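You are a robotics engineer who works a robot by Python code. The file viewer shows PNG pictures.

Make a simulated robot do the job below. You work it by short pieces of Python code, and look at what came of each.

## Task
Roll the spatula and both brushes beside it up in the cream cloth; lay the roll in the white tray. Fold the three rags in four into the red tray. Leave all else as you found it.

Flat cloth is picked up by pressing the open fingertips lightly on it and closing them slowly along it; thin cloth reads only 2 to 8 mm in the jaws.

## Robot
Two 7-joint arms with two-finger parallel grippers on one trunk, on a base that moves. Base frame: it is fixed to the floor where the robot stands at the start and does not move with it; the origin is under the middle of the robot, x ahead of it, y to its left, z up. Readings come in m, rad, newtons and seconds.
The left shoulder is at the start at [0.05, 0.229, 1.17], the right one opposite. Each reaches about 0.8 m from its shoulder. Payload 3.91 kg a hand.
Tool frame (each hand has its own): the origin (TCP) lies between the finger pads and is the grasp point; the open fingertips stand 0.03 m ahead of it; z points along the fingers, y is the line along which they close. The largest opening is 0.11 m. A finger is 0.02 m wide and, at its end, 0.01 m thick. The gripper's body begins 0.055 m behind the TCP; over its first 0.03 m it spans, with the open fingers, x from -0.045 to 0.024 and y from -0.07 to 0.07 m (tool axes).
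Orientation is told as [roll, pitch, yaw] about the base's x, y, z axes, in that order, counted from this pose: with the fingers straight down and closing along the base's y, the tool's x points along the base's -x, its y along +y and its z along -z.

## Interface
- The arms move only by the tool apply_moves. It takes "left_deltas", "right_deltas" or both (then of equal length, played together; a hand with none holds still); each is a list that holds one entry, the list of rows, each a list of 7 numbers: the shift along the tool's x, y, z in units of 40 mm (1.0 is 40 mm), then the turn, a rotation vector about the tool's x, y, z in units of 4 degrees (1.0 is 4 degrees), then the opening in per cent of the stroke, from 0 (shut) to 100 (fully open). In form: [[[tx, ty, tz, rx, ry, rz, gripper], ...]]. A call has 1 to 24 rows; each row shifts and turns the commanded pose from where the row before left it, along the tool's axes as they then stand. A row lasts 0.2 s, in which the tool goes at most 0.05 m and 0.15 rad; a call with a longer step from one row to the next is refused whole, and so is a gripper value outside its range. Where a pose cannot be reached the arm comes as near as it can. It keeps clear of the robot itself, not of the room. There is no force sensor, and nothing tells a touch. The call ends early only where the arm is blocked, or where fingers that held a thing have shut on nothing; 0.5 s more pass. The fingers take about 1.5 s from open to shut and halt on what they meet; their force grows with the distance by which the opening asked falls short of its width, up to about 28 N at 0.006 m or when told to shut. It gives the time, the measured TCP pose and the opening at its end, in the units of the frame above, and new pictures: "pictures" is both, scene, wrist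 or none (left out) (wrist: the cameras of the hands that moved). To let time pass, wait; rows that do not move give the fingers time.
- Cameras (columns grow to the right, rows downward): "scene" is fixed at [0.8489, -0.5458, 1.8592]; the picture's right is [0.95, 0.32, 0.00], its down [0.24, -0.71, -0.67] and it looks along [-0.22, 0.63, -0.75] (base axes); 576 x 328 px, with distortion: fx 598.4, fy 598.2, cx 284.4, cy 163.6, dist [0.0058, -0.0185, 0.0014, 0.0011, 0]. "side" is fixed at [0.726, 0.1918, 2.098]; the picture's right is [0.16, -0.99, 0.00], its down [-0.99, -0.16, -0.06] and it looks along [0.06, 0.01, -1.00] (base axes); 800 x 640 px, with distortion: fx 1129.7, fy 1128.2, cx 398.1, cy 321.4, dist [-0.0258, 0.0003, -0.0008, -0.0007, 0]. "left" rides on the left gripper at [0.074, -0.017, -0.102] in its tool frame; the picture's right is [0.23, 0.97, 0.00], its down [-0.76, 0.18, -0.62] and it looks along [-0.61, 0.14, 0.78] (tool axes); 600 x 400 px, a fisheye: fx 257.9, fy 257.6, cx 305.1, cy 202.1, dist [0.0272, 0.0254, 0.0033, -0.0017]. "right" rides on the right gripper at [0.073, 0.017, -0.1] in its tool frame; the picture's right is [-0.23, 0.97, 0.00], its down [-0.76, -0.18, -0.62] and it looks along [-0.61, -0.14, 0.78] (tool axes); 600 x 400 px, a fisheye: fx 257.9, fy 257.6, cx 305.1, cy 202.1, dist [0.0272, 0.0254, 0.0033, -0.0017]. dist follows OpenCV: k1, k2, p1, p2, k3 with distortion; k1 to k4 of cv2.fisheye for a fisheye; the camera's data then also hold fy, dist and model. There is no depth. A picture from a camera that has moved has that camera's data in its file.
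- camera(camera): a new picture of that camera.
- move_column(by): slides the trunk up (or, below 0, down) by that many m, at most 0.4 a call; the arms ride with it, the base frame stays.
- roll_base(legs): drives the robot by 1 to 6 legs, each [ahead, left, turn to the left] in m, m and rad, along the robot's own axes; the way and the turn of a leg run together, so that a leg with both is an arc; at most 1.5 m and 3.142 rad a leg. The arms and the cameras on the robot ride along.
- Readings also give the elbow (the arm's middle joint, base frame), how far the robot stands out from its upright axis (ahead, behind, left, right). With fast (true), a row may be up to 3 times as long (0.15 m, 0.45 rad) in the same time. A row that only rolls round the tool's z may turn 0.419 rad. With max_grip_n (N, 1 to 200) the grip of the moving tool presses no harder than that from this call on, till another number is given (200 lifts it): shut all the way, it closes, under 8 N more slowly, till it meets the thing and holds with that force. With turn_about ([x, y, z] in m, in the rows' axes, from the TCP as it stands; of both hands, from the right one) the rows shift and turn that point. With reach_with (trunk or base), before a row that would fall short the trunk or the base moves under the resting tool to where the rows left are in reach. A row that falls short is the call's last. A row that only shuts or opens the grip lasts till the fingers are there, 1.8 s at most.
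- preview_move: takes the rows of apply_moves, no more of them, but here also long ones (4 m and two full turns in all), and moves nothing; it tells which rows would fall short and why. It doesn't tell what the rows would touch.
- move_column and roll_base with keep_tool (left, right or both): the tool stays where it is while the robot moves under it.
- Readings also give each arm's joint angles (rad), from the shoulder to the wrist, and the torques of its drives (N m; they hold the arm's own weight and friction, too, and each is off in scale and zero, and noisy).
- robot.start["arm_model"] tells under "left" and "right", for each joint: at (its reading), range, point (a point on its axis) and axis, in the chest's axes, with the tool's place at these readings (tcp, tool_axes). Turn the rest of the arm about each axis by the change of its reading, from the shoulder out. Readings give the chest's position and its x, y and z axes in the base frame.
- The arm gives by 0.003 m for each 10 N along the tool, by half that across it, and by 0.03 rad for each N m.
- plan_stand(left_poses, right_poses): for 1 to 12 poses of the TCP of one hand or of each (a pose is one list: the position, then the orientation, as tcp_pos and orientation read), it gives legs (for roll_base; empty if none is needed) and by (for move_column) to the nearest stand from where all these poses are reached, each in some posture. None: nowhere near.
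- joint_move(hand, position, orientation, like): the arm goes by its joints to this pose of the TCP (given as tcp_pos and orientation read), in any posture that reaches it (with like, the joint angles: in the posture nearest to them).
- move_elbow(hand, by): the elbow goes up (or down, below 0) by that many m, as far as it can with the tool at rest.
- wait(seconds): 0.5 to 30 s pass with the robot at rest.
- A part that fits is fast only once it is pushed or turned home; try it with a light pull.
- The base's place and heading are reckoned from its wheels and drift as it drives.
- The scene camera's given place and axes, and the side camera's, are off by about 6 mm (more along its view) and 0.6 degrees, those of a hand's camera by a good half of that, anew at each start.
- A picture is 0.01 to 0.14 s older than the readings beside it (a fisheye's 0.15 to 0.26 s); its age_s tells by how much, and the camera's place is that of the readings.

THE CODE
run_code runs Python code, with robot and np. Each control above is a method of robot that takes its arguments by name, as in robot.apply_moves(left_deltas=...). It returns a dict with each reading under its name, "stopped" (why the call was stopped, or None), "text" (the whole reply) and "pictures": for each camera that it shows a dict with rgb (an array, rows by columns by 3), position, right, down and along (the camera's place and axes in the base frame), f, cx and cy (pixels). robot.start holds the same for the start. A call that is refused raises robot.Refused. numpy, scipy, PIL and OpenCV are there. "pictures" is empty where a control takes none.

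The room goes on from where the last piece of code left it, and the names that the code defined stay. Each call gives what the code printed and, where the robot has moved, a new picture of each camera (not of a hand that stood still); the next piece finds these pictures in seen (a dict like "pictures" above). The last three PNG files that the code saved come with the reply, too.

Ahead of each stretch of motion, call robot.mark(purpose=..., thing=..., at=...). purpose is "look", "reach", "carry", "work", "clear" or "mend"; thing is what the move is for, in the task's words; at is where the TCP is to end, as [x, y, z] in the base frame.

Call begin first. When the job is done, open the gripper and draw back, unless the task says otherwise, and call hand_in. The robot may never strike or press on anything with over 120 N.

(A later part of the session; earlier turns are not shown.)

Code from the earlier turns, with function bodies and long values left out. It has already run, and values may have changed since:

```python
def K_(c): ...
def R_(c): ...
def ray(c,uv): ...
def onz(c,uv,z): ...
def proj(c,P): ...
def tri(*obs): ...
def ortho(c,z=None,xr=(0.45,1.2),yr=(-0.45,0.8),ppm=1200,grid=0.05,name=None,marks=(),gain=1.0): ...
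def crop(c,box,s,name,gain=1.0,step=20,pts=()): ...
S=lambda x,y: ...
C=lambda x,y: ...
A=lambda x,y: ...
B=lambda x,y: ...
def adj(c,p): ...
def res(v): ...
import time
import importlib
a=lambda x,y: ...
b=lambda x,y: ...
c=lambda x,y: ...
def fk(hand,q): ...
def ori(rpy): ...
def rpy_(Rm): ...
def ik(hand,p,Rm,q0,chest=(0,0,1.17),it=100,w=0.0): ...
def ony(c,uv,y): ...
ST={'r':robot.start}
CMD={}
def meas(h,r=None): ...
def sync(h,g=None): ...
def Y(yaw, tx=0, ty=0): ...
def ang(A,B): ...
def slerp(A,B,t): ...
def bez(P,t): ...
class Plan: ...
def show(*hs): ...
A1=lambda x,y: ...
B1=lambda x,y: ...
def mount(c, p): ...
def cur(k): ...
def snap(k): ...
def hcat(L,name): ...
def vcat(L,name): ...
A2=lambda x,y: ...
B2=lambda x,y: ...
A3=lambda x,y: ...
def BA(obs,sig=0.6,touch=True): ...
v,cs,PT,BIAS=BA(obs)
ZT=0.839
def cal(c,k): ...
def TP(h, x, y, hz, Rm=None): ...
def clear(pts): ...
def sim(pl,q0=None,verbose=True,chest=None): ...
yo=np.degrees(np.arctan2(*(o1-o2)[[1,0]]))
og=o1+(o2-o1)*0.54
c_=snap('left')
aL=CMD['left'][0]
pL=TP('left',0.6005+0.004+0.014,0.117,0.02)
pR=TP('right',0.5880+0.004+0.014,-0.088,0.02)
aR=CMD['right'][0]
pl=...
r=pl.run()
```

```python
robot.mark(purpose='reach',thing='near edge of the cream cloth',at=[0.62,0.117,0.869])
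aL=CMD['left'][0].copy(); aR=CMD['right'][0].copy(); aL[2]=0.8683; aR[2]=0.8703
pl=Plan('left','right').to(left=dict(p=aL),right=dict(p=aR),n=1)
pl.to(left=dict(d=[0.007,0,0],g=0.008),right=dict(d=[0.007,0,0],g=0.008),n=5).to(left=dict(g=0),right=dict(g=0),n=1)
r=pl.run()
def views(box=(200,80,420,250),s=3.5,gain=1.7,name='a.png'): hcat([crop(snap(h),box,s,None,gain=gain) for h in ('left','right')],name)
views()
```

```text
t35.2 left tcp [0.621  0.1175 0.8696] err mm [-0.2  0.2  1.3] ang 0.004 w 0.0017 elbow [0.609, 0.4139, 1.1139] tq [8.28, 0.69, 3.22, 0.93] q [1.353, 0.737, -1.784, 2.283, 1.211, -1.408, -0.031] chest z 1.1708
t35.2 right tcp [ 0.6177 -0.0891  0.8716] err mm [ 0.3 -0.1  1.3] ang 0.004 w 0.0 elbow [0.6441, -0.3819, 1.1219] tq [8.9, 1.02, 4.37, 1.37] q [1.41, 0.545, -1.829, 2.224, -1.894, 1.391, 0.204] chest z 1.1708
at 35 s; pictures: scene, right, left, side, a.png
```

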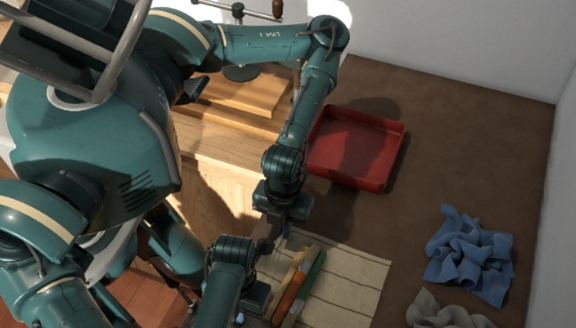

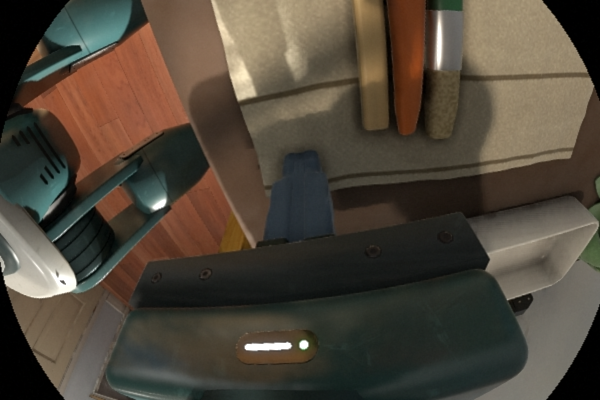

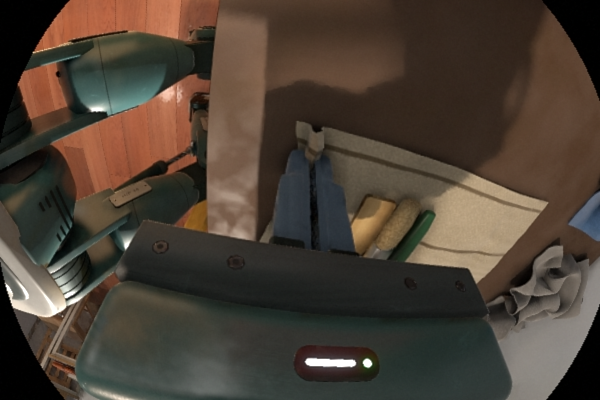

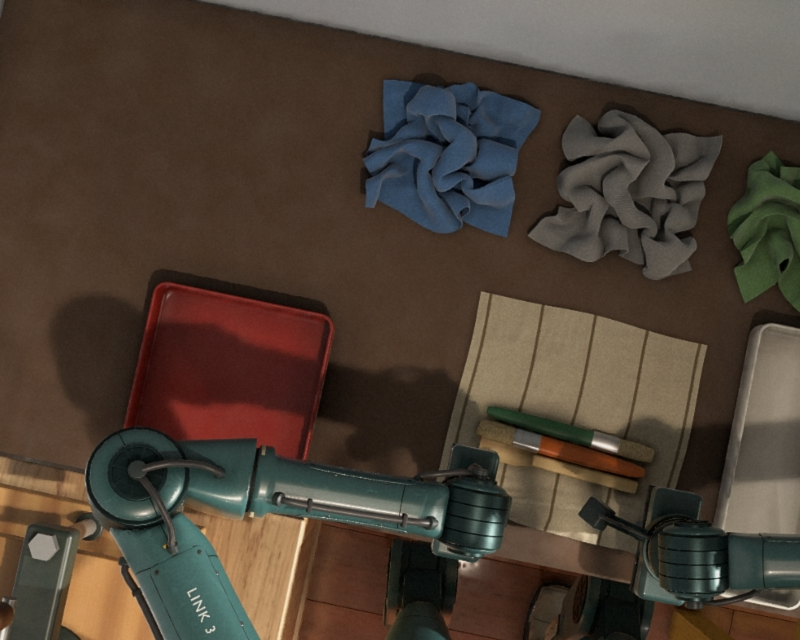

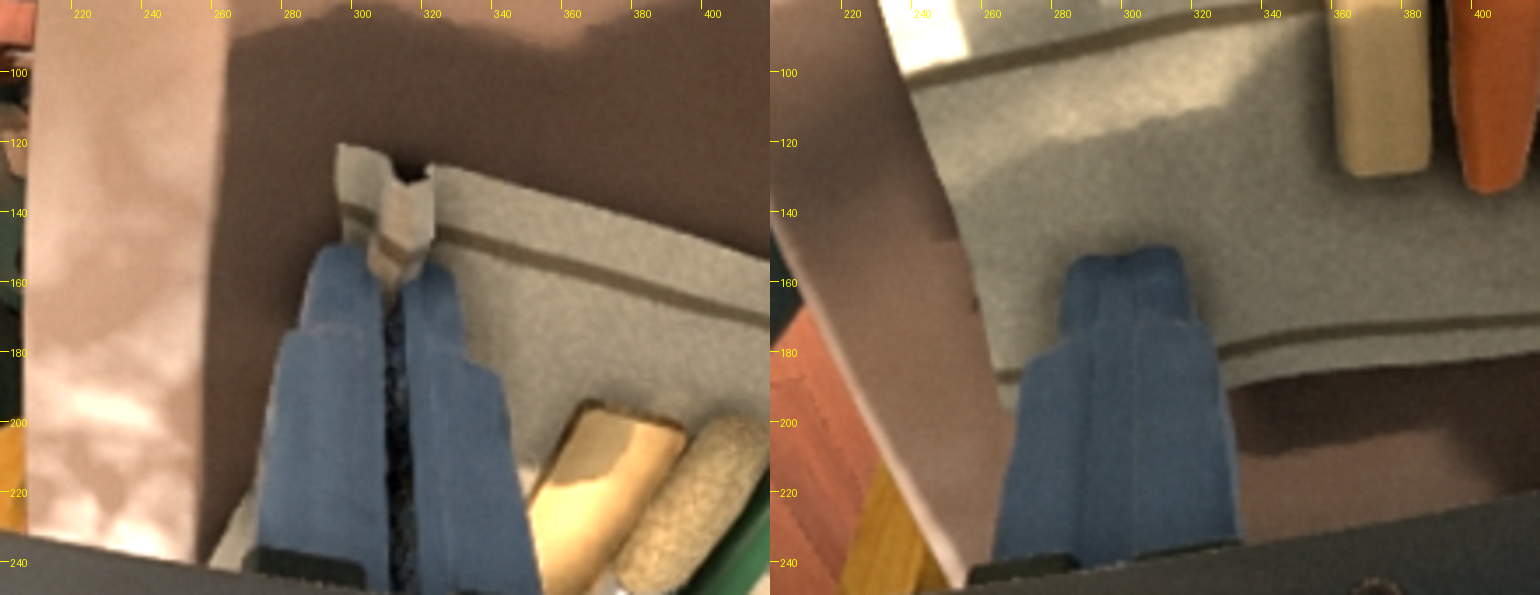

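```python
c_=snap('right'); e=onz(c_,np.array([[240,103],[255.5,150],[265.5,196]]),ZT+0.002); print(e)
xe=np.interp(-0.088,e[::-1,1],e[::-1,0]); print(xe)
robot.mark(purpose='mend',thing='near edge of the cream cloth',at=[float(xe+0.022),-0.088,0.87])
pR=TP('right',xe+0.008+0.0145,-0.088,0); pR[2]=0.8688
pl=Plan('right').to(right=dict(d=[0,0,0.006]),n=1).to(right=dict(p=pR+[0,0,0.008],g=0.029),n=3).to(right=dict(p=pR),n=2)
r=pl.run()
pl=Plan('right').to(right=dict(d=[0.006,0,0],g=0.008),n=5).to(right=dict(g=0),n=1)
r=pl.run()
views()
```

```text
[[ 0.5934 -0.0414  0.841 ]
 [ 0.5912 -0.0711  0.841 ]
 [ 0.5848 -0.1049  0.841 ]]
0.5879689037096859
t36.8 right tcp [ 0.6131 -0.0896  0.8714] err mm [-0.3 -0.6  2.6] ang 0.005 w 0.0295 elbow [0.6441, -0.3822, 1.124] tq [8.49, 0.56, 3.93, 1.16] q [1.415, 0.543, -1.845, 2.238, -1.904, 1.382, 0.225] chest z 1.1717
t38.4 right tcp [ 0.6191 -0.0886  0.8714] err mm [-0.3  0.4  2.6] ang 0.002 w 0.0017 elbow [0.645, -0.3811, 1.125] tq [8.12, 0.6, 3.95, 0.73] q [1.419, 0.541, -1.838, 2.213, -1.885, 1.381, 0.201] chest z 1.1715
at 38 s; pictures: scene, side, a.png
```

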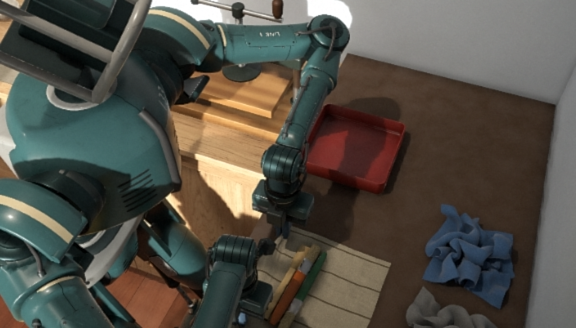

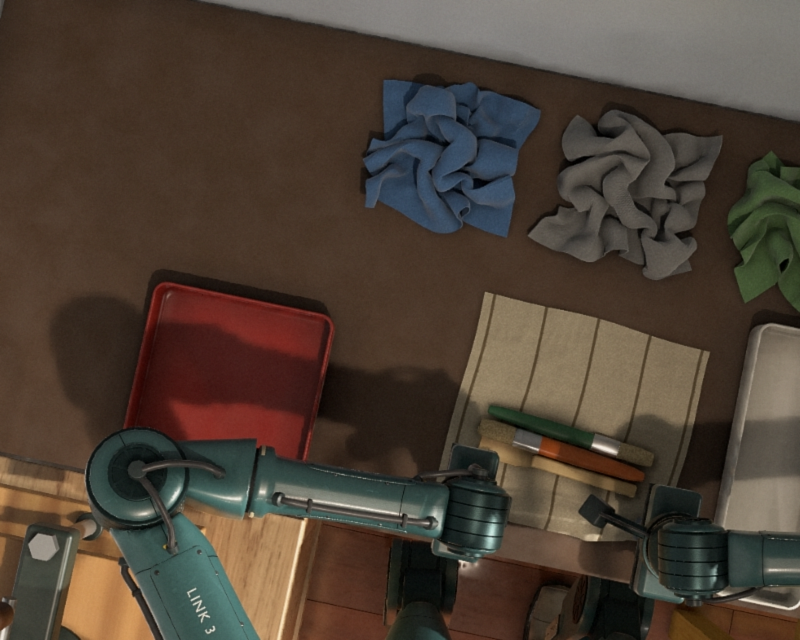

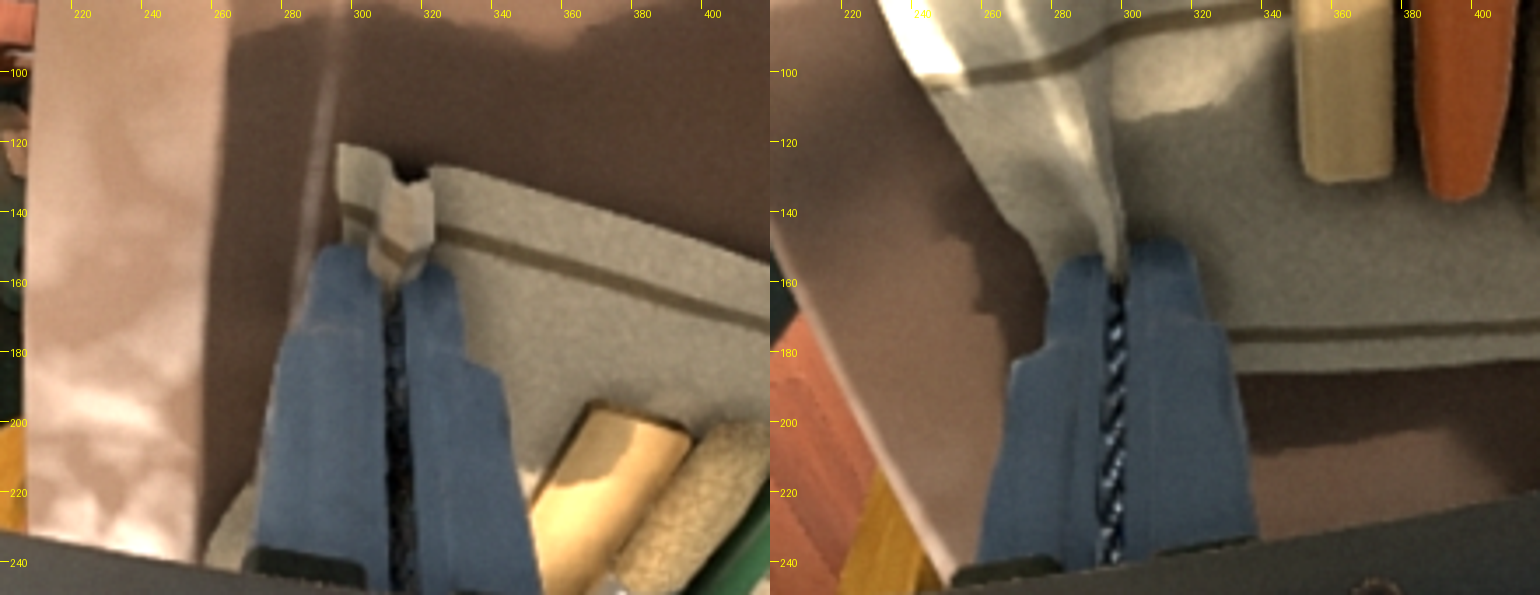

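```python
def tip(h,P=None):
    p,Rm,g=P or CMD[h]; return p+0.03*Rm[:,2]+BIAS[h]-[0,0,ZT]
def tipfn(h,pl,pts,R1,g1=None,rt=(0,1),gt=(0,1)):
    P=pl.cur(h); t0=tip(h,P); Ra=P[1]; g0=P[2]; g1=g0 if g1 is None else g1
    def F(t):
        q=bez([t0]+list(pts),t); Rm=slerp(Ra,R1,np.clip((t-rt[0])/(rt[1]-rt[0]),0,1))
        return TP(h,q[0],q[1],q[2],Rm),Rm,g0+(g1-g0)*np.clip((t-gt[0])/(gt[1]-gt[0]),0,1)
    return F
def tipmove(pl,v=0.03,w=0.13,n=None,ease=0,**kw): return pl.fn({h:tipfn(h,pl,**d) for h,d in kw.items()},v,w,n,ease)
tL=tip('left'); tR=tip('right'); print(tL,tR)
u=np.array([1,-0.09,0]); ez=np.array([0,0,1.])
def pts(t0,L): 
    b=t0*[1,1,0]
    return [b+0.002*u+0.035*ez,b+0.04*u+0.05*ez,b+L*u+0.033*ez]
robot.mark(purpose='work',thing='cream cloth: turn the near edge over the tools',at=[0.71,0.11,0.9])
pl=Plan('left','right'); tipmove(pl,left=dict(pts=pts(tL,0.078),R1=Y(-94,ty=35)),right=dict(pts=pts(tR,0.074),R1=Y(-94,ty=35)),v=0.014,w=0.08)
_=sim(pl); pl.preview()
r=pl.run()
views(box=(170,0,470,260),s=2.6)
```

```text
[0.6225 0.117  0.0024] [ 0.6165 -0.088  -0.0023]
left ik err 0.0001 joint margin 0.23 press clearance 0.100 end q [ 1.37  0.48 -1.66  1.46  1.92 -1.71 -0.66] elbow [0.6504 0.3465 1.1127]
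right ik err 0.0001 joint margin 0.30 press clearance 9.000 end q [ 1.4   0.41 -1.69  1.45 -1.18  1.67 -0.46] elbow [ 0.6604 -0.3426  1.1187]
9 rows; preview (every 1): every row is in reach
t40.7 left tcp [0.7164 0.1105 0.8938] err mm [-0.   0.2  0.3] ang 0.004 w 0.0017 elbow [0.6499, 0.348, 1.1121] tq [13.76, -0.35, 4.73, 0.78] q [1.37, 0.489, -1.66, 1.466, 1.922, -1.709, -0.656] chest z 1.17
t40.7 right tcp [ 0.7107 -0.095   0.8993] err mm [0.1 0.7 0.6] ang 0.002 w 0.0017 elbow [0.6598, -0.342, 1.1149] tq [13.01, 1.22, 5.49, 0.9] q [1.389, 0.407, -1.676, 1.449, -1.187, 1.688, -0.456] chest z 1.17
at 41 s; pictures: scene, right, left, side, a.png
```

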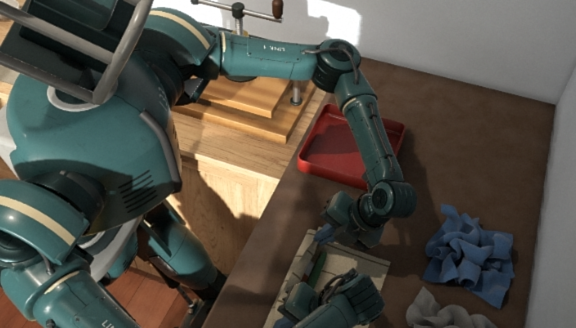

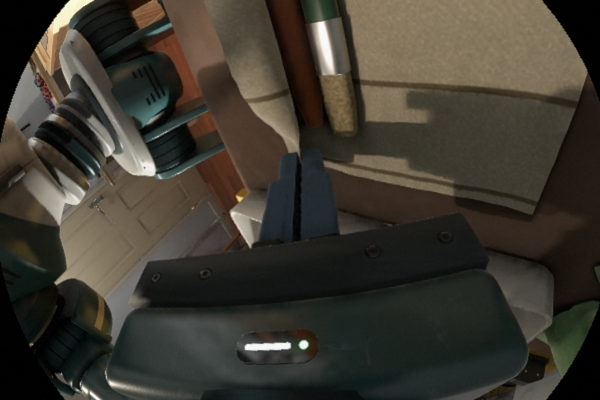

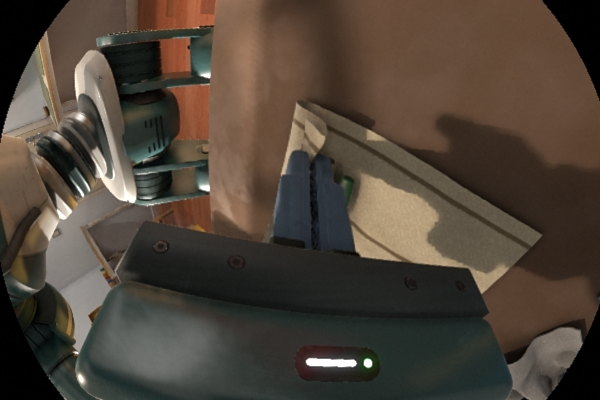

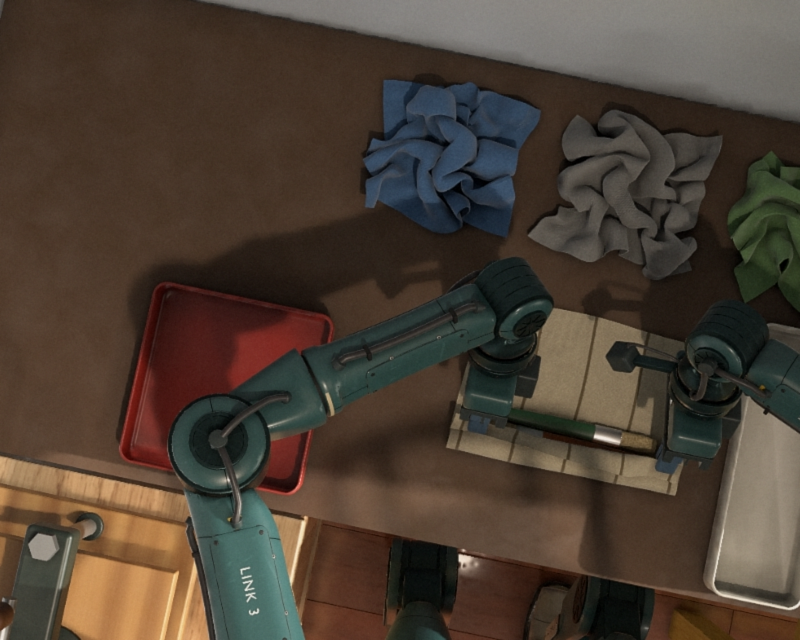

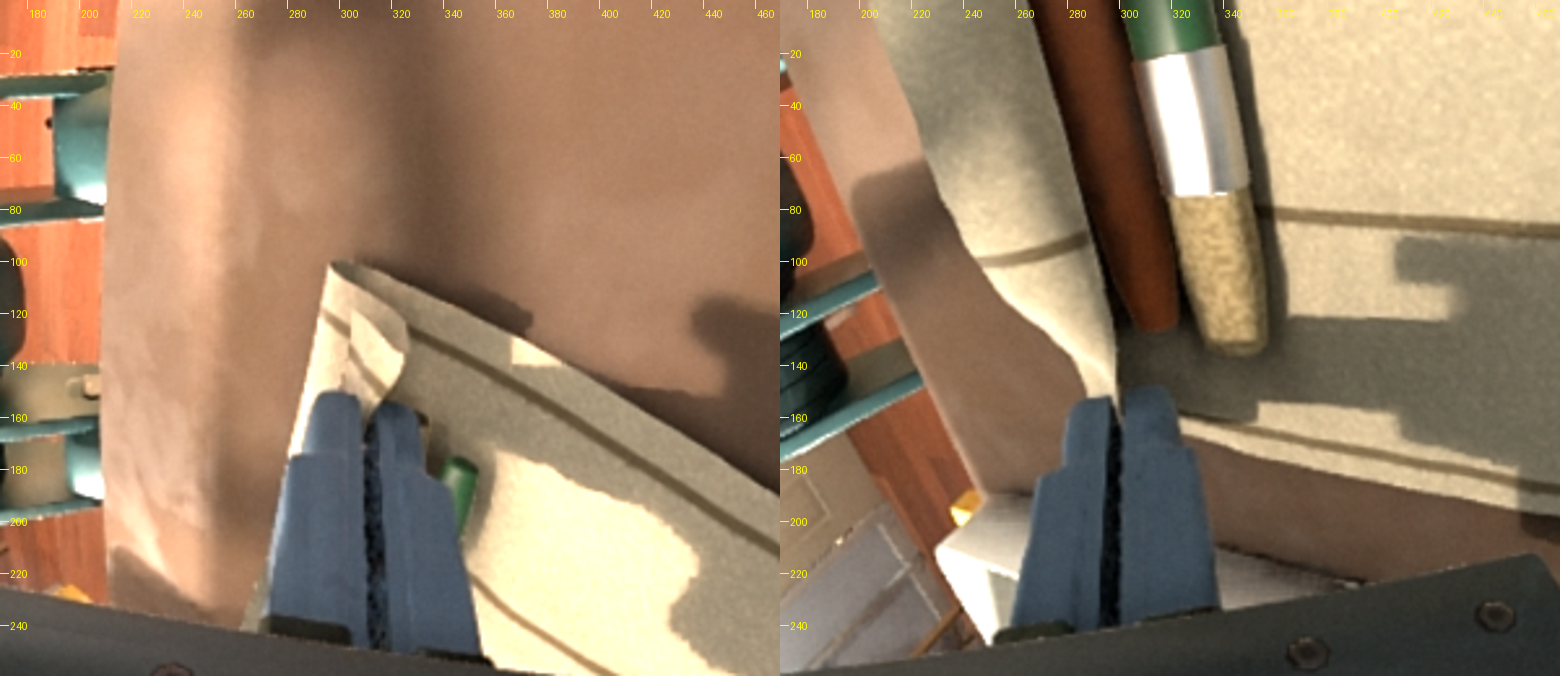

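```python
def top(xr=(0.56,0.9),yr=(-0.18,0.2),ppm=2500,z=0.01,name='a.png',gain=1.5,marks=()): return ortho(snap('side'),z=ZT+z,xr=xr,yr=yr,ppm=ppm,grid=0.02,gain=gain,name=name,marks=marks)
top(xr=(0.62,0.8),ppm=4000,z=0.02,marks=[tip('left'),tip('right')])
crop(snap('scene'),(250,210,410,328),7,'b.png',gain=1.6)
```

```text
at 41 s; pictures: a.png, b.png
```

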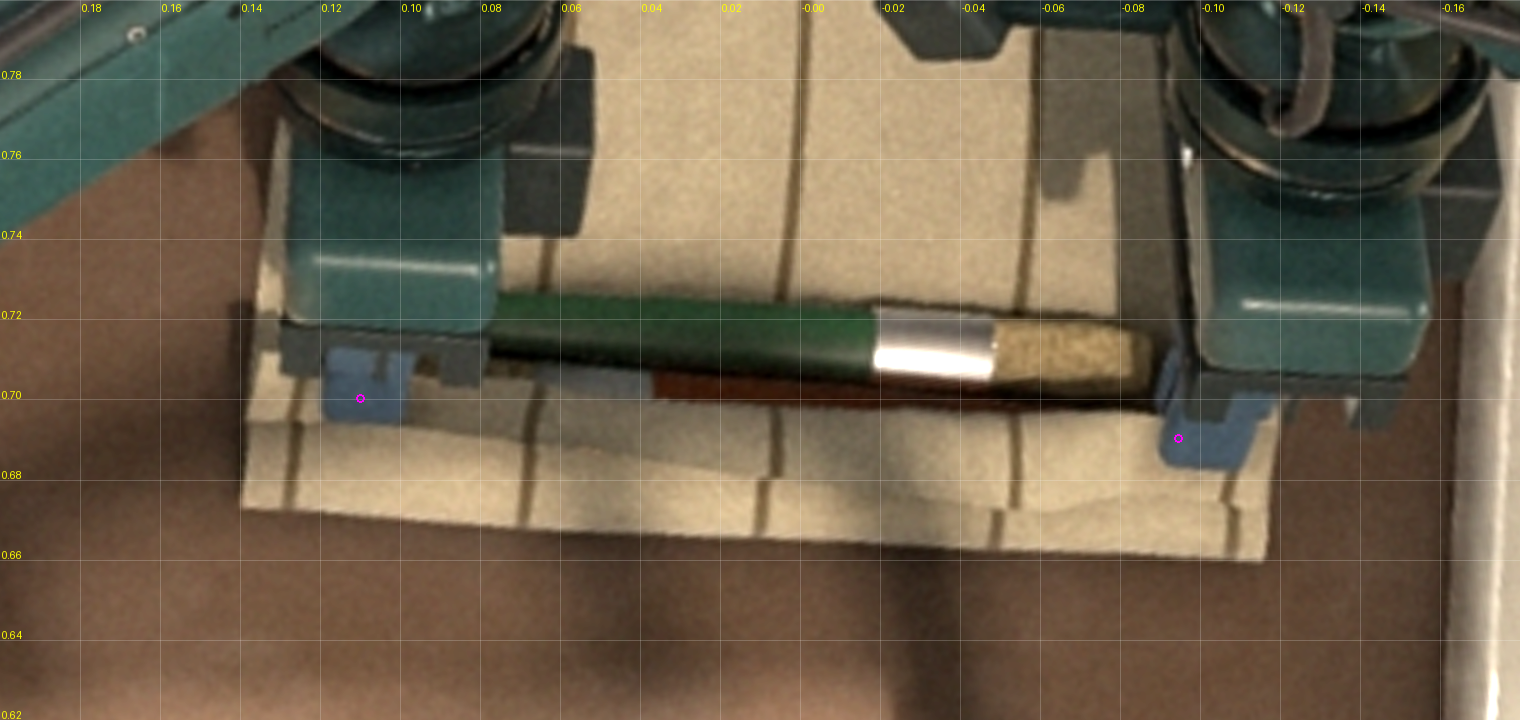

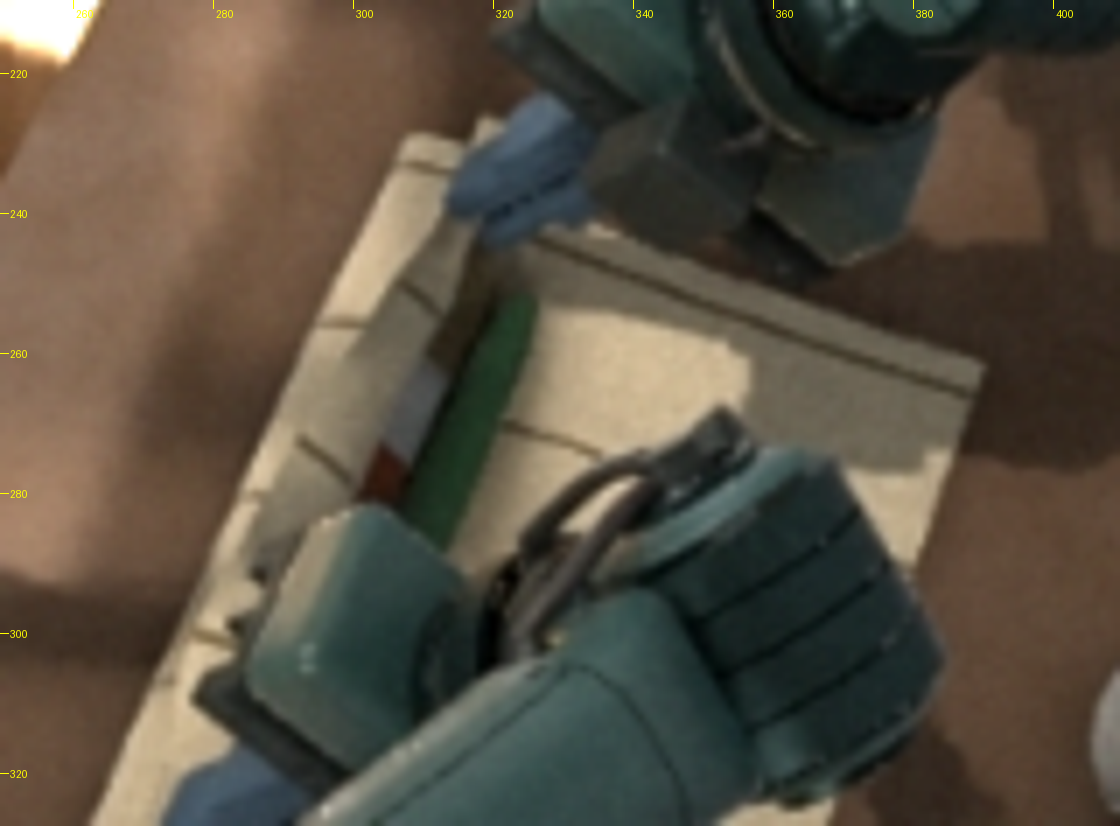

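```python
pl=Plan('left','right').to(left=dict(d=[0.004,0,0.001],g=0.036),right=dict(d=[0.005,0,0.001],g=0.036),n=3)
r=pl.run()
views(box=(170,0,470,260),s=2.6)
top(xr=(0.62,0.8),ppm=4000,z=0.02,name='b.png')
```

```text
t41.7 left tcp [0.7205 0.1104 0.8947] err mm [0.1 0.1 0.2] ang 0.002 w 0.0365 elbow [0.6521, 0.345, 1.1119] tq [13.49, 0.29, 4.72, 0.03] q [1.372, 0.48, -1.658, 1.447, 1.922, -1.717, -0.665] chest z 1.17
t41.7 right tcp [ 0.7159 -0.0958  0.9   ] err mm [ 0.3 -0.1  0.3] ang 0.002 w 0.0361 elbow [0.6608, -0.341, 1.1161] tq [13.3, 0.66, 5.76, 0.63] q [1.391, 0.4, -1.674, 1.428, -1.187, 1.696, -0.469] chest z 1.17
at 42 s; pictures: scene, right, left, side, a.png, b.png
```

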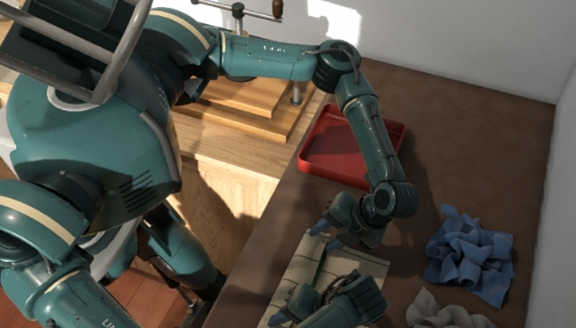

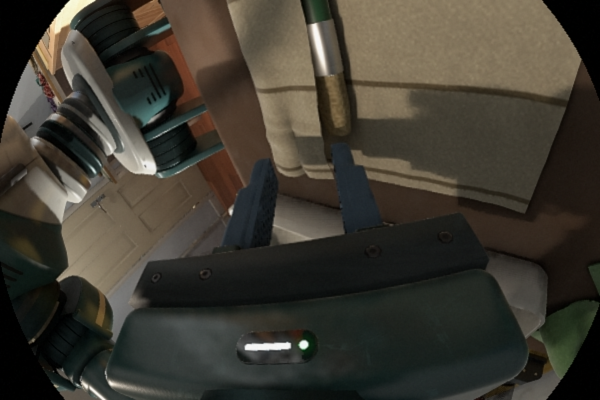

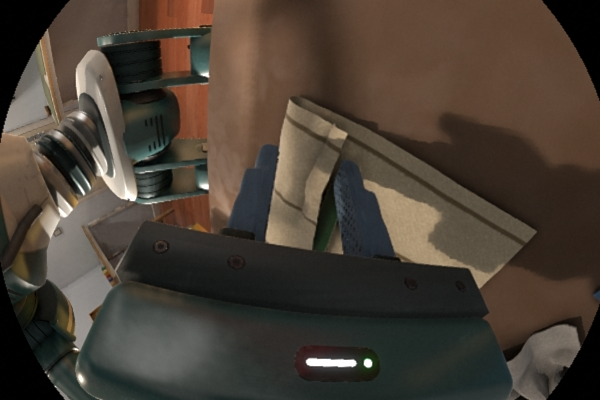

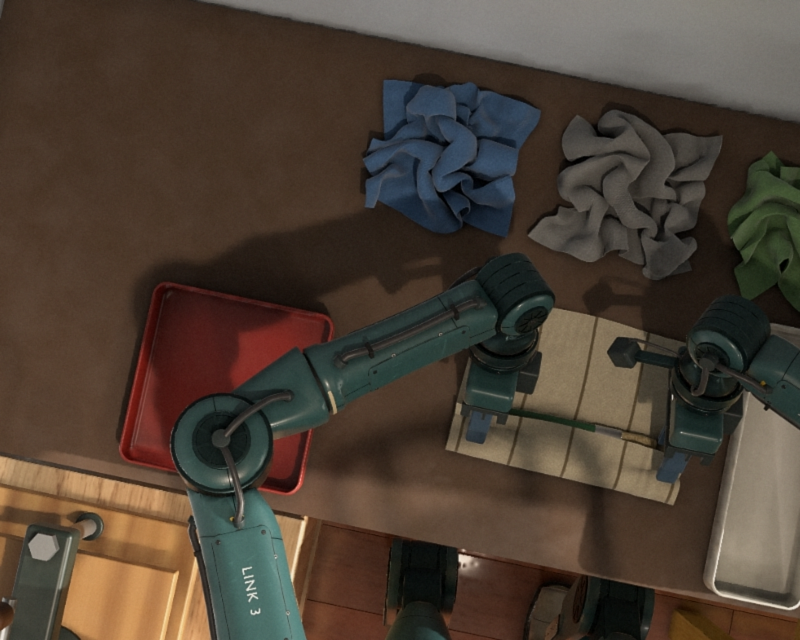

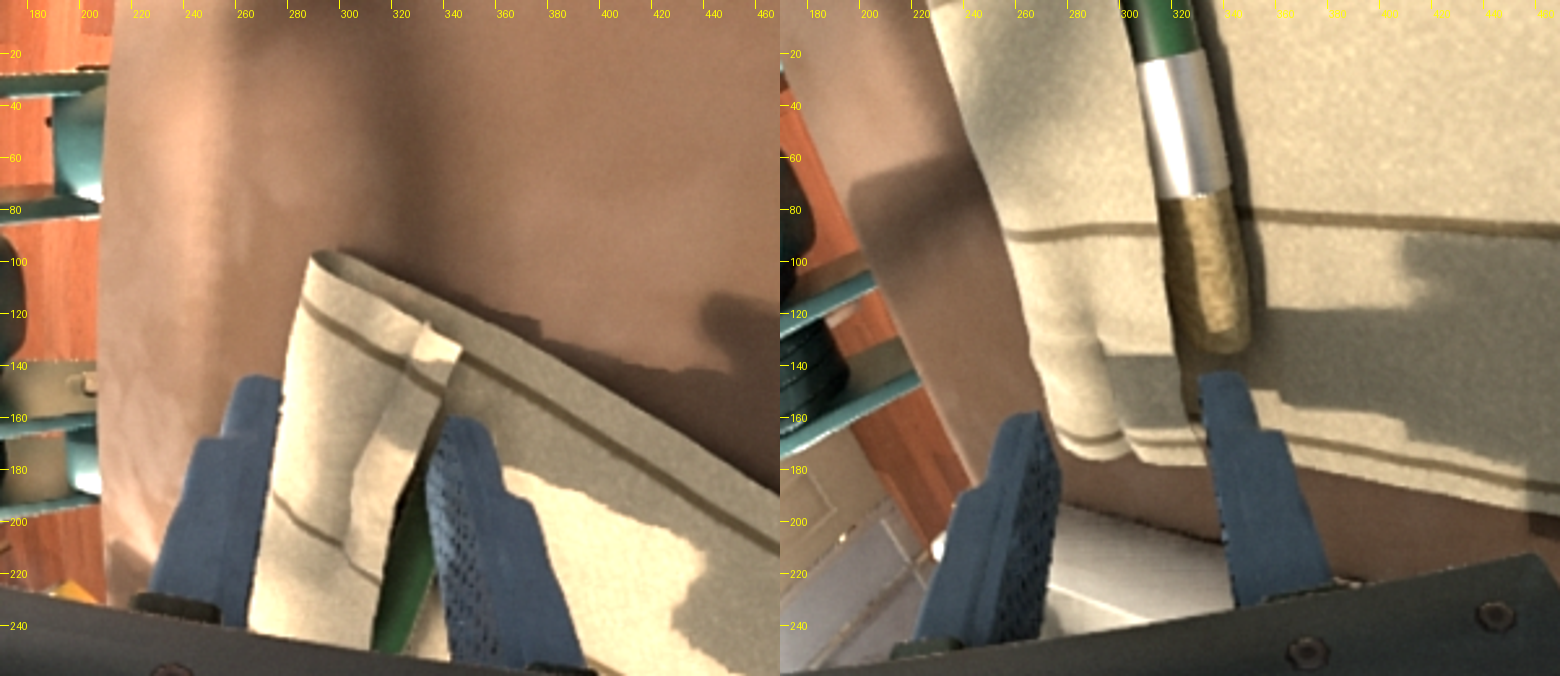

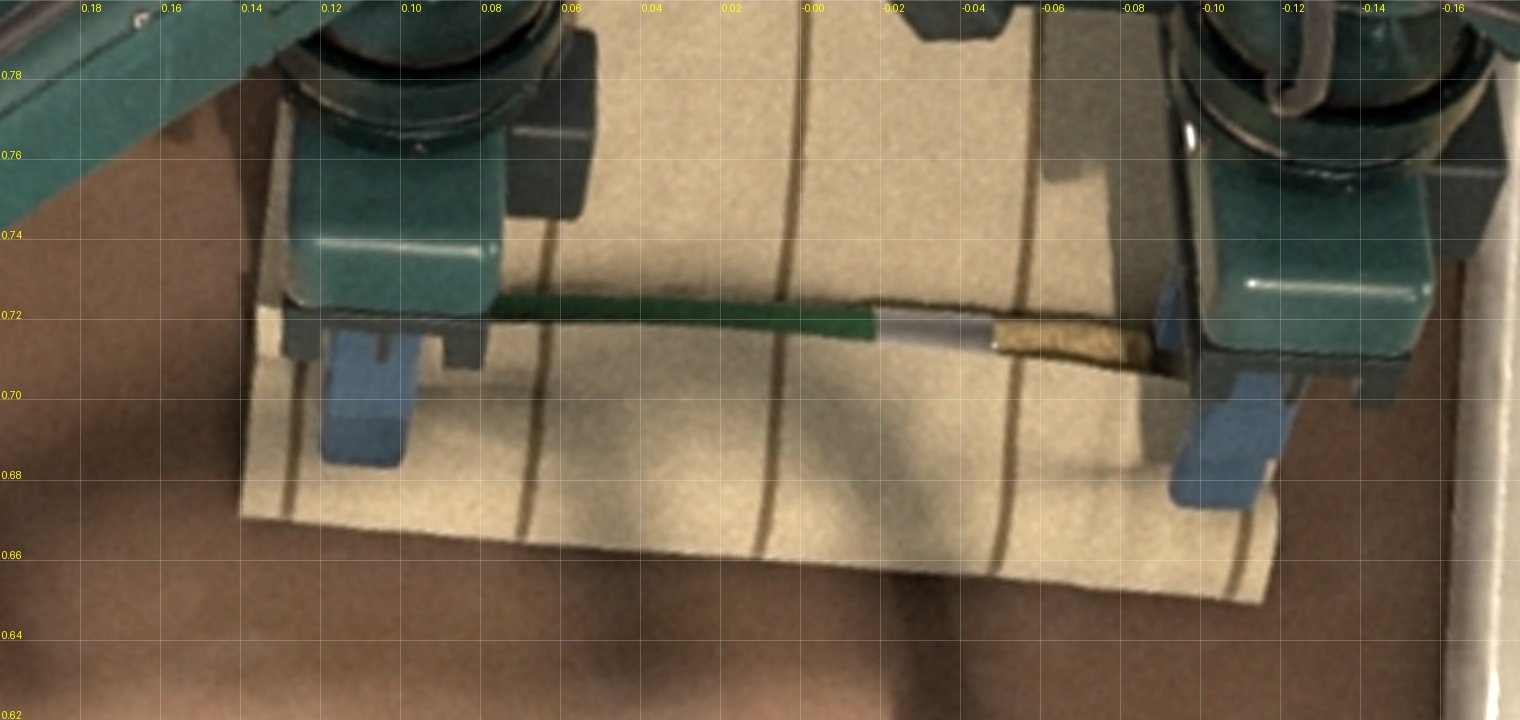

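```python
src=r'''
import numpy as np, mujoco
from PIL import Image, ImageDraw
def build(c=0.015,mu_t=0.6,mu_c=0.5,mu_o=0.4,L=0.25,ds=0.005,F=1.5,hb=0.013):
    N=int(round(L/ds)); r=0.0008; m=0.013/N; k=2*c**3*0.26/ds
    x='<mujoco><compiler angle="radian"/><option timestep="0.0004" integrator="implicitfast" cone="elliptic" impratio="5" iterations="30"/><default><geom solref="0.002 1" solimp="0.98 0.999 0.0005" condim="3"/></default><worldbody>'
    x+=f'<geom type="plane" size="1 1 .1" friction="{mu_t}" priority="2"/>'
    x+=f'<body pos="0.845 0 {r}"><joint type="slide" axis="1 0 0"/><joint type="slide" axis="0 0 1"/><joint type="hinge" axis="0 1 0" armature="1e-8"/>'
    for i in range(N):
        if i: x+=f'<body pos="{-ds} 0 0"><joint name="h{i}" type="hinge" axis="0 1 0" stiffness="{k}" damping="{k*0.03}" armature="2e-8"/>'
        x+=f'<geom name="c{i}" type="capsule" fromto="0 0 0 {-ds} 0 0" size="{r}" mass="{m}" friction="{mu_c}"/>'
    x+='</body>'*N
    T=[(0.669,0.014,0.009,0.010),(0.691,0.021,hb+0.001,0.02),(0.714,0.018,hb,0.015)]
    for j,(p,w,h,ms) in enumerate(T):
        x+=f'<body name="t{j}" pos="{p} 0 {h/2+2*r}"><joint type="slide" axis="1 0 0"/><joint type="slide" axis="0 0 1"/><joint type="hinge" axis="0 1 0" damping="1e-6"/><geom name="t{j}" type="capsule" fromto="{-(w-h)/2} 0 0 {(w-h)/2} 0 0" size="{h/2}" mass="{ms}" friction="{mu_o}" priority="1"/></body>'
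    x+='<body name="hand" gravcomp="1"><joint name="hx" type="slide" axis="1 0 0"/><joint name="hz" type="slide" axis="0 0 1"/><joint name="hr" type="hinge" axis="0 1 0"/><inertial pos="0 0 0" mass="0.1" diaginertia="1e-3 1e-3 1e-3"/>'
    for s,n in((-1,'a'),(1,'b')):
        x+=f'<body gravcomp="1"><joint name="f{n}" type="slide" axis="{s} 0 0" damping="{F*25}"/><geom name="f{n}" type="box" pos="{s*0.005} 0 0.035" size="0.005 0.01 0.035" mass="0.03" friction="1.0" priority="3"/></body>'
    x+=f'</body></worldbody><equality><joint joint1="fa" joint2="fb" solref="0.002 1"/></equality><actuator><position joint="hx" kp="800" kv="18"/><position joint="hz" kp="800" kv="18"/><position joint="hr" kp="8" kv="0.2"/><position joint="fa" kp="1000" forcerange="{-F} {F}"/><position joint="fb" kp="1000" forcerange="{-F} {F}"/></actuator></mujoco>'
    return mujoco.MjModel.from_xml_string(x),N,ds,T
class S:
    def __init__(s,**kw):
        s.m,s.N,s.ds,s.T=build(**kw); s.d=mujoco.MjData(s.m); s.fr=[]
        i0=int(round((0.845-0.669)/s.ds)); a=[.55,.6,.6,.55,.45,.25,.1]
        for j,t in enumerate(a): s.d.joint(f'h{i0+j}').qpos=t
        s.u=np.array([0.69,0.08,0,0.08])
        for n,v in zip(('hx','hz','hr','fa','fb'),(0.69,0.08,0,0.04,0.04)): s.d.joint(n).qpos=v
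        s.go(T=0.4)
    def go(s,x=None,z=None,a=None,w=None,T=0.4,snap=False):
        u1=np.array([s.u[0] if x is None else x,s.u[1] if z is None else z,s.u[2] if a is None else np.radians(a),s.u[3] if w is None else w]); n=int(T/0.0004/5)
        for i in range(n):
            u=s.u+(u1-s.u)*(i+1)/n; s.d.ctrl[:]=[u[0],u[1],u[2],u[3]/2,u[3]/2]; mujoco.mj_step(s.m,s.d,5)
        s.u=u1
        if snap: s.snap()
    def cloth(s): return np.array([s.d.geom(f'c{i}').xpos[[0,2]] for i in range(s.N)])
    def tools(s): return np.array([s.d.geom(f't{j}').xpos[[0,2]] for j in range(3)])
    def hand(s): return np.array([s.d.joint(n).qpos[0] for n in('hx','hz','hr','fa')])
    def turns(s):
        p=s.cloth()-s.tools().mean(0); a=np.unwrap(np.arctan2(p[:,1],p[:,0])); return (a.max()-a.min())/2/np.pi
    def snap(s,sc=1300):
        I=Image.new('RGB',(260,100),'white'); d=ImageDraw.Draw(I); f=lambda p:(float((p[0]-0.645)*sc),float(95-p[1]*sc))
        for j,col in enumerate(('tan','orange','green')):
            g=s.d.geom(f't{j}'); ax=g.xmat.reshape(3,3)[[0,2],2]; _,w,h,_=s.T[j]
            for t in np.linspace(-1,1,5):
                c=f(g.xpos[[0,2]]+ax*t*(w-h)/2); r=h/2*sc; d.ellipse([c[0]-r,c[1]-r,c[0]+r,c[1]+r],fill=col)
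        for n in 'ab':
            g=s.d.geom('f'+n); R=g.xmat.reshape(3,3); d.polygon([f((g.xpos+R@[i*.005,0,j*.035])[[0,2]]) for i,j in((-1,-1),(1,-1),(1,1),(-1,1))],fill='lightblue')
        P=[f(p) for p in s.cloth()]; d.line(P,fill='black',width=1); d.ellipse([P[-1][0]-2,P[-1][1]-2,P[-1][0]+2,P[-1][1]+2],fill='red'); d.text((2,2),'%.2f'%s.turns(),fill='blue'); s.fr.append(I)
def sheet(rows,name):
    I=Image.new('RGB',(260*max(len(r) for r in rows),102*len(rows)),'grey')
    for i,r in enumerate(rows):
        for j,f in enumerate(r): I.paste(f,(260*j,102*i))
    I.save(name)
'''
open('rollsim.py','w').write(src)
import sys; sys.path.insert(0,'.'); import rollsim; importlib.reload(rollsim)
def stroke(s,a0=-25,a1=45,snap=True,wo=0.016):
    T=s.tools(); xb=T[:,0].min()-0.011; xf=T[:,0].max()+0.011; xc=(xb+xf)/2; W=xf-xb+wo
    hz=lambda a,w:0.002+abs(np.sin(np.radians(a)))*(w/2+0.01)
    s.go(x=xc,z=0.07,a=a0,w=W,T=0.2); s.go(z=hz(a0,W),T=0.3)
    s.go(w=W-0.03,z=hz(a0,W-0.03),T=0.5); s.go(w=0.0,T=0.4,snap=snap); w=2*s.hand()[3]
    for a in np.linspace(a0,a1,8)[1:]: s.go(a=a,z=max(hz(a,w),s.u[1] if a<0 else 0),x=s.u[0]+np.radians((a1-a0)/7)*0.018,T=0.08)
    s.go(T=0.1,snap=snap); w=2*s.hand()[3]
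    s.go(w=w+0.01,z=hz(a1,w+0.01),T=0.3); s.go(x=s.u[0]+0.05*np.sin(np.radians(a1)),z=s.u[1]+0.05,T=0.4); s.go(T=0.2,snap=True)
t0=time.time(); rows=[]
for a0,a1 in ((0,50),(-15,50)):
    s=rollsim.S(); s.snap(); stroke(s,a0,a1); stroke(s,a0,a1,snap=False); stroke(s,a0,a1,snap=False); rows.append(s.fr)
rollsim.sheet(rows,'a.png'); print(time.time()-t0)
```

```text
27.075829029083252
at 42 s; pictures: a.png
```

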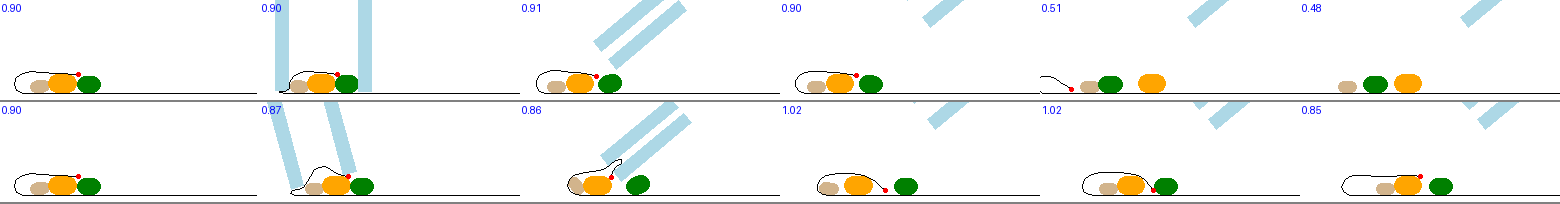

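```python
robot.mark(purpose='reach',thing='far edge of the cream cloth',at=[0.825,0.1,0.87])
pl=Plan('left','right'); tL=tip('left'); tR=tip('right')
eL=np.array([0.849-0.0225,0.100,0.022]); eR=np.array([0.831-0.0225,-0.106,0.022])
tipmove(pl,left=dict(pts=[tL+[0.03,0,0.045],eL+[0,0,0.04],eL],R1=Y(-95),g1=0.029),right=dict(pts=[tR+[0.03,0,0.045],eR+[0,0,0.04],eR],R1=Y(-95),g1=0.029),v=0.028,w=0.12,ease=0.7)
_=sim(pl)
r=pl.run()
def handtop(z=0.002,R=0.1,ppm=3500,name='a.png',gain=1.5,hands=('left','right')):
    L=[]
    for h in hands:
        t=tip(h); p,Rm=meas(h); w=ST['r'][h+'_width']
        mk=[p+BIAS[h]+Rm@[x,s*w/2,0.03] for x in(-.01,.01) for s in(-1,1)]
        L.append(ortho(snap(h),z=ZT+z,xr=(t[0]-R,t[0]+R),yr=(t[1]-R,t[1]+R),ppm=ppm,grid=0.02,gain=gain,marks=mk))
    hcat(L,name)
handtop()
```

```text
left ik err 0.0001 joint margin 0.29 press clearance 0.166 end q [ 1.46  0.47 -1.7   1.48  1.48 -1.39 -0.63] elbow [0.6565 0.3427 1.1347]
right ik err 0.0001 joint margin 0.31 press clearance 9.000 end q [ 1.49  0.46 -1.73  1.54 -1.64  1.38 -0.39] elbow [ 0.658  -0.3586  1.1427]
t43.8 left tcp [0.8251 0.1003 0.8885] err mm [-0.1 -0.   0.6] ang 0.004 w 0.0304 elbow [0.6561, 0.3431, 1.134] tq [13.9, 0.67, 5.2, -0.18] q [1.449, 0.471, -1.688, 1.484, 1.478, -1.389, -0.63] chest z 1.1711
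t43.8 right tcp [ 0.8113 -0.1073  0.8935] err mm [-0.1 -0.3  0.4] ang 0.006 w 0.03 elbow [0.6592, -0.3581, 1.1461] tq [13.06, 1.36, 6.0, 0.6] q [1.494, 0.459, -1.738, 1.538, -1.634, 1.372, -0.394] chest z 1.1711
at 44 s; pictures: scene, right, left, side, a.png
```

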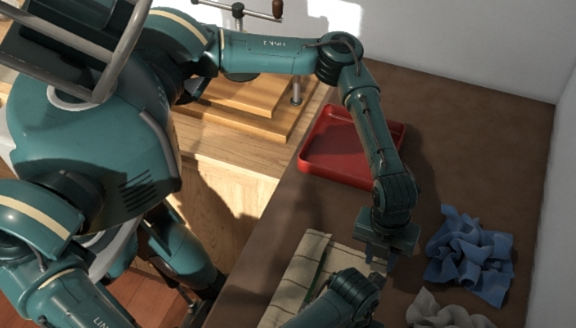

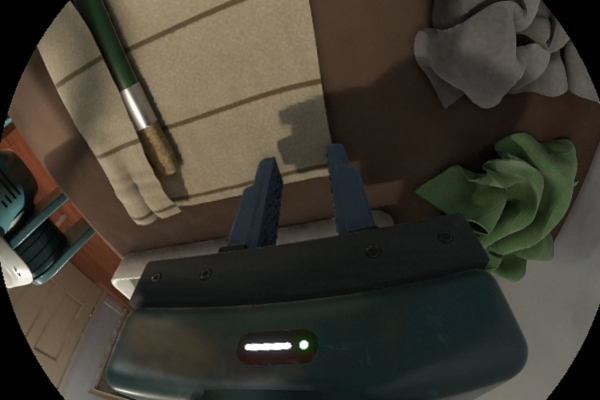

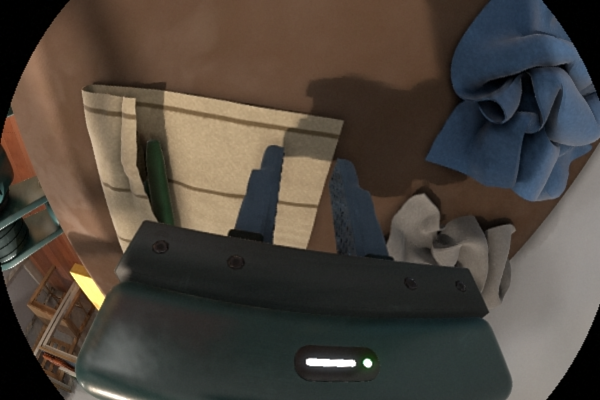

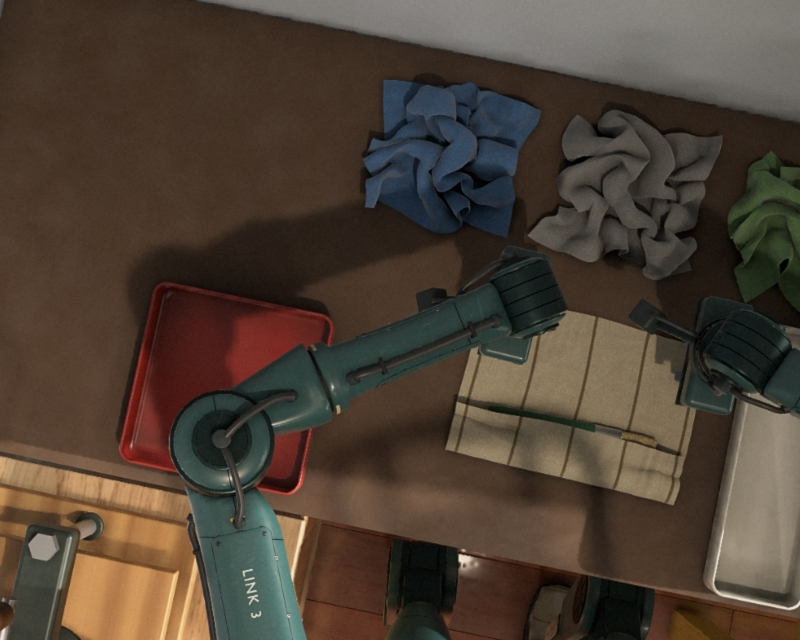

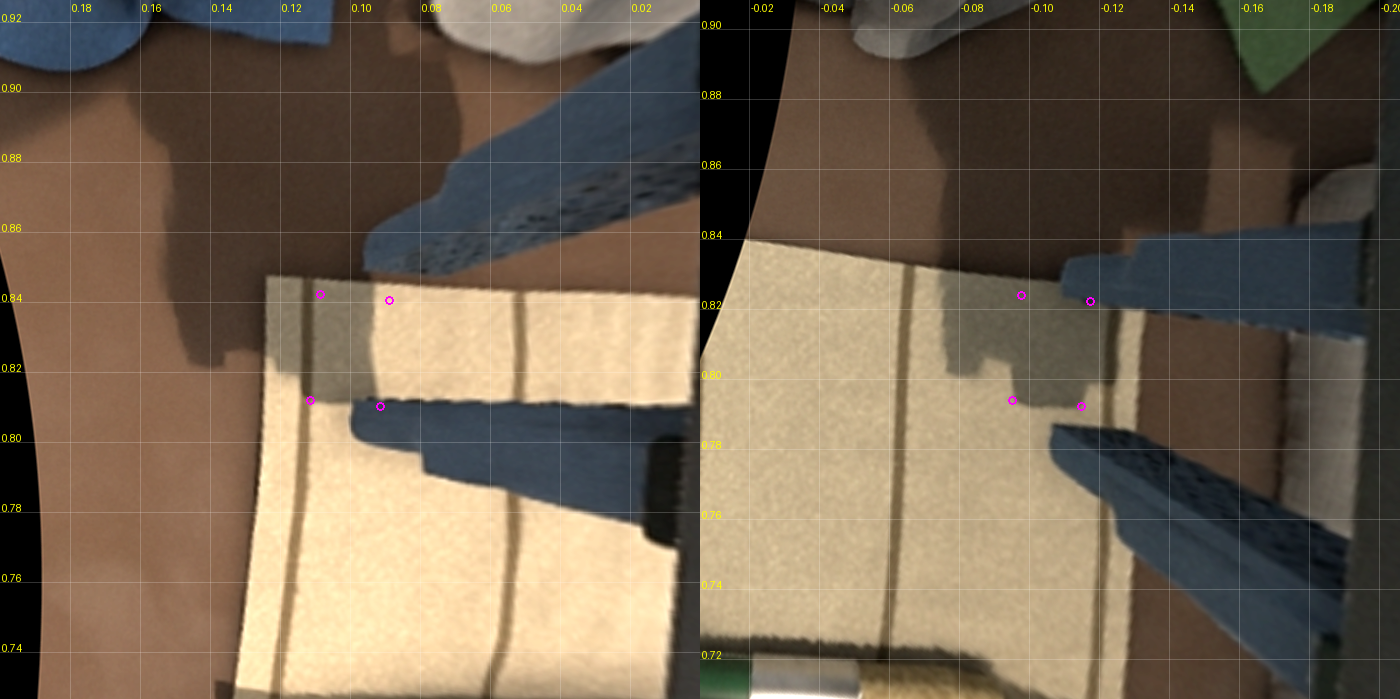

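```python
def pinch(hands,target=0.0028,shift=None,n=5):
    # the tips already stand on the cloth: even out the pressure, then close slowly
    pl=Plan(*hands); tg={}
    for h in hands:
        e=meas(h)[0][2]-CMD[h][0][2]; dz=e-target
        if e<0.0008: dz=-target
        tg[h]=dict(d=[0,0,dz if abs(dz)>0.0007 else 0])
    if any(t['d'][2]!=0 for t in tg.values()): pl.to(n=1,**tg)
    pl.to(n=n,**{h:dict(d=(shift or {}).get(h,[0,0,0]),g=0.008) for h in hands}).to(n=1,**{h:dict(g=0) for h in hands})
    return pl.run()
aL=CMD['left'][0]+[-0.004,0,0]; aL[2]=0.866; aR=CMD['right'][0]+[-0.004,0,0]; aR[2]=0.870
r=Plan('left','right').to(left=dict(p=aL,via=[aL+[0,0,0.01]]),right=dict(p=aR,via=[aR+[0,0,0.01]]),v=0.008).run()
r=pinch(('left','right'),shift={'left':[-0.008,0,0],'right':[-0.008,0,0]})
views()
```

```text
t45.5 left tcp [0.8211 0.0997 0.868 ] err mm [-0.1 -0.6  2. ] ang 0.005 w 0.0295 elbow [0.655, 0.3419, 1.1231] tq [12.9, 0.8, 4.09, 0.22] q [1.412, 0.469, -1.702, 1.485, 1.44, -1.354, -0.618] chest z 1.1711
t45.5 right tcp [ 0.8081 -0.1067  0.8723] err mm [0.7 0.3 2.3] ang 0.006 w 0.0298 elbow [0.658, -0.3568, 1.1349] tq [11.53, 1.48, 4.66, 0.61] q [1.457, 0.456, -1.758, 1.536, -1.674, 1.333, -0.382] chest z 1.1711
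t52.3 left tcp [0.813  0.1    0.8675] err mm [-0.2 -0.3  2.3] ang 0.002 w 0.0017 elbow [0.653, 0.346, 1.123] tq [11.77, 0.4, 4.0, -0.36] q [1.408, 0.482, -1.702, 1.518, 1.436, -1.358, -0.597] chest z 1.1711
t52.3 right tcp [ 0.8    -0.1069  0.8724] err mm [0.6 0.1 2.4] ang 0.006 w 0.008 elbow [0.6561, -0.361, 1.1349] tq [11.09, 1.07, 4.66, 0.57] q [1.456, 0.471, -1.758, 1.573, -1.681, 1.328, -0.36] chest z 1.1711
at 52 s; pictures: scene, right, left, side, a.png
```

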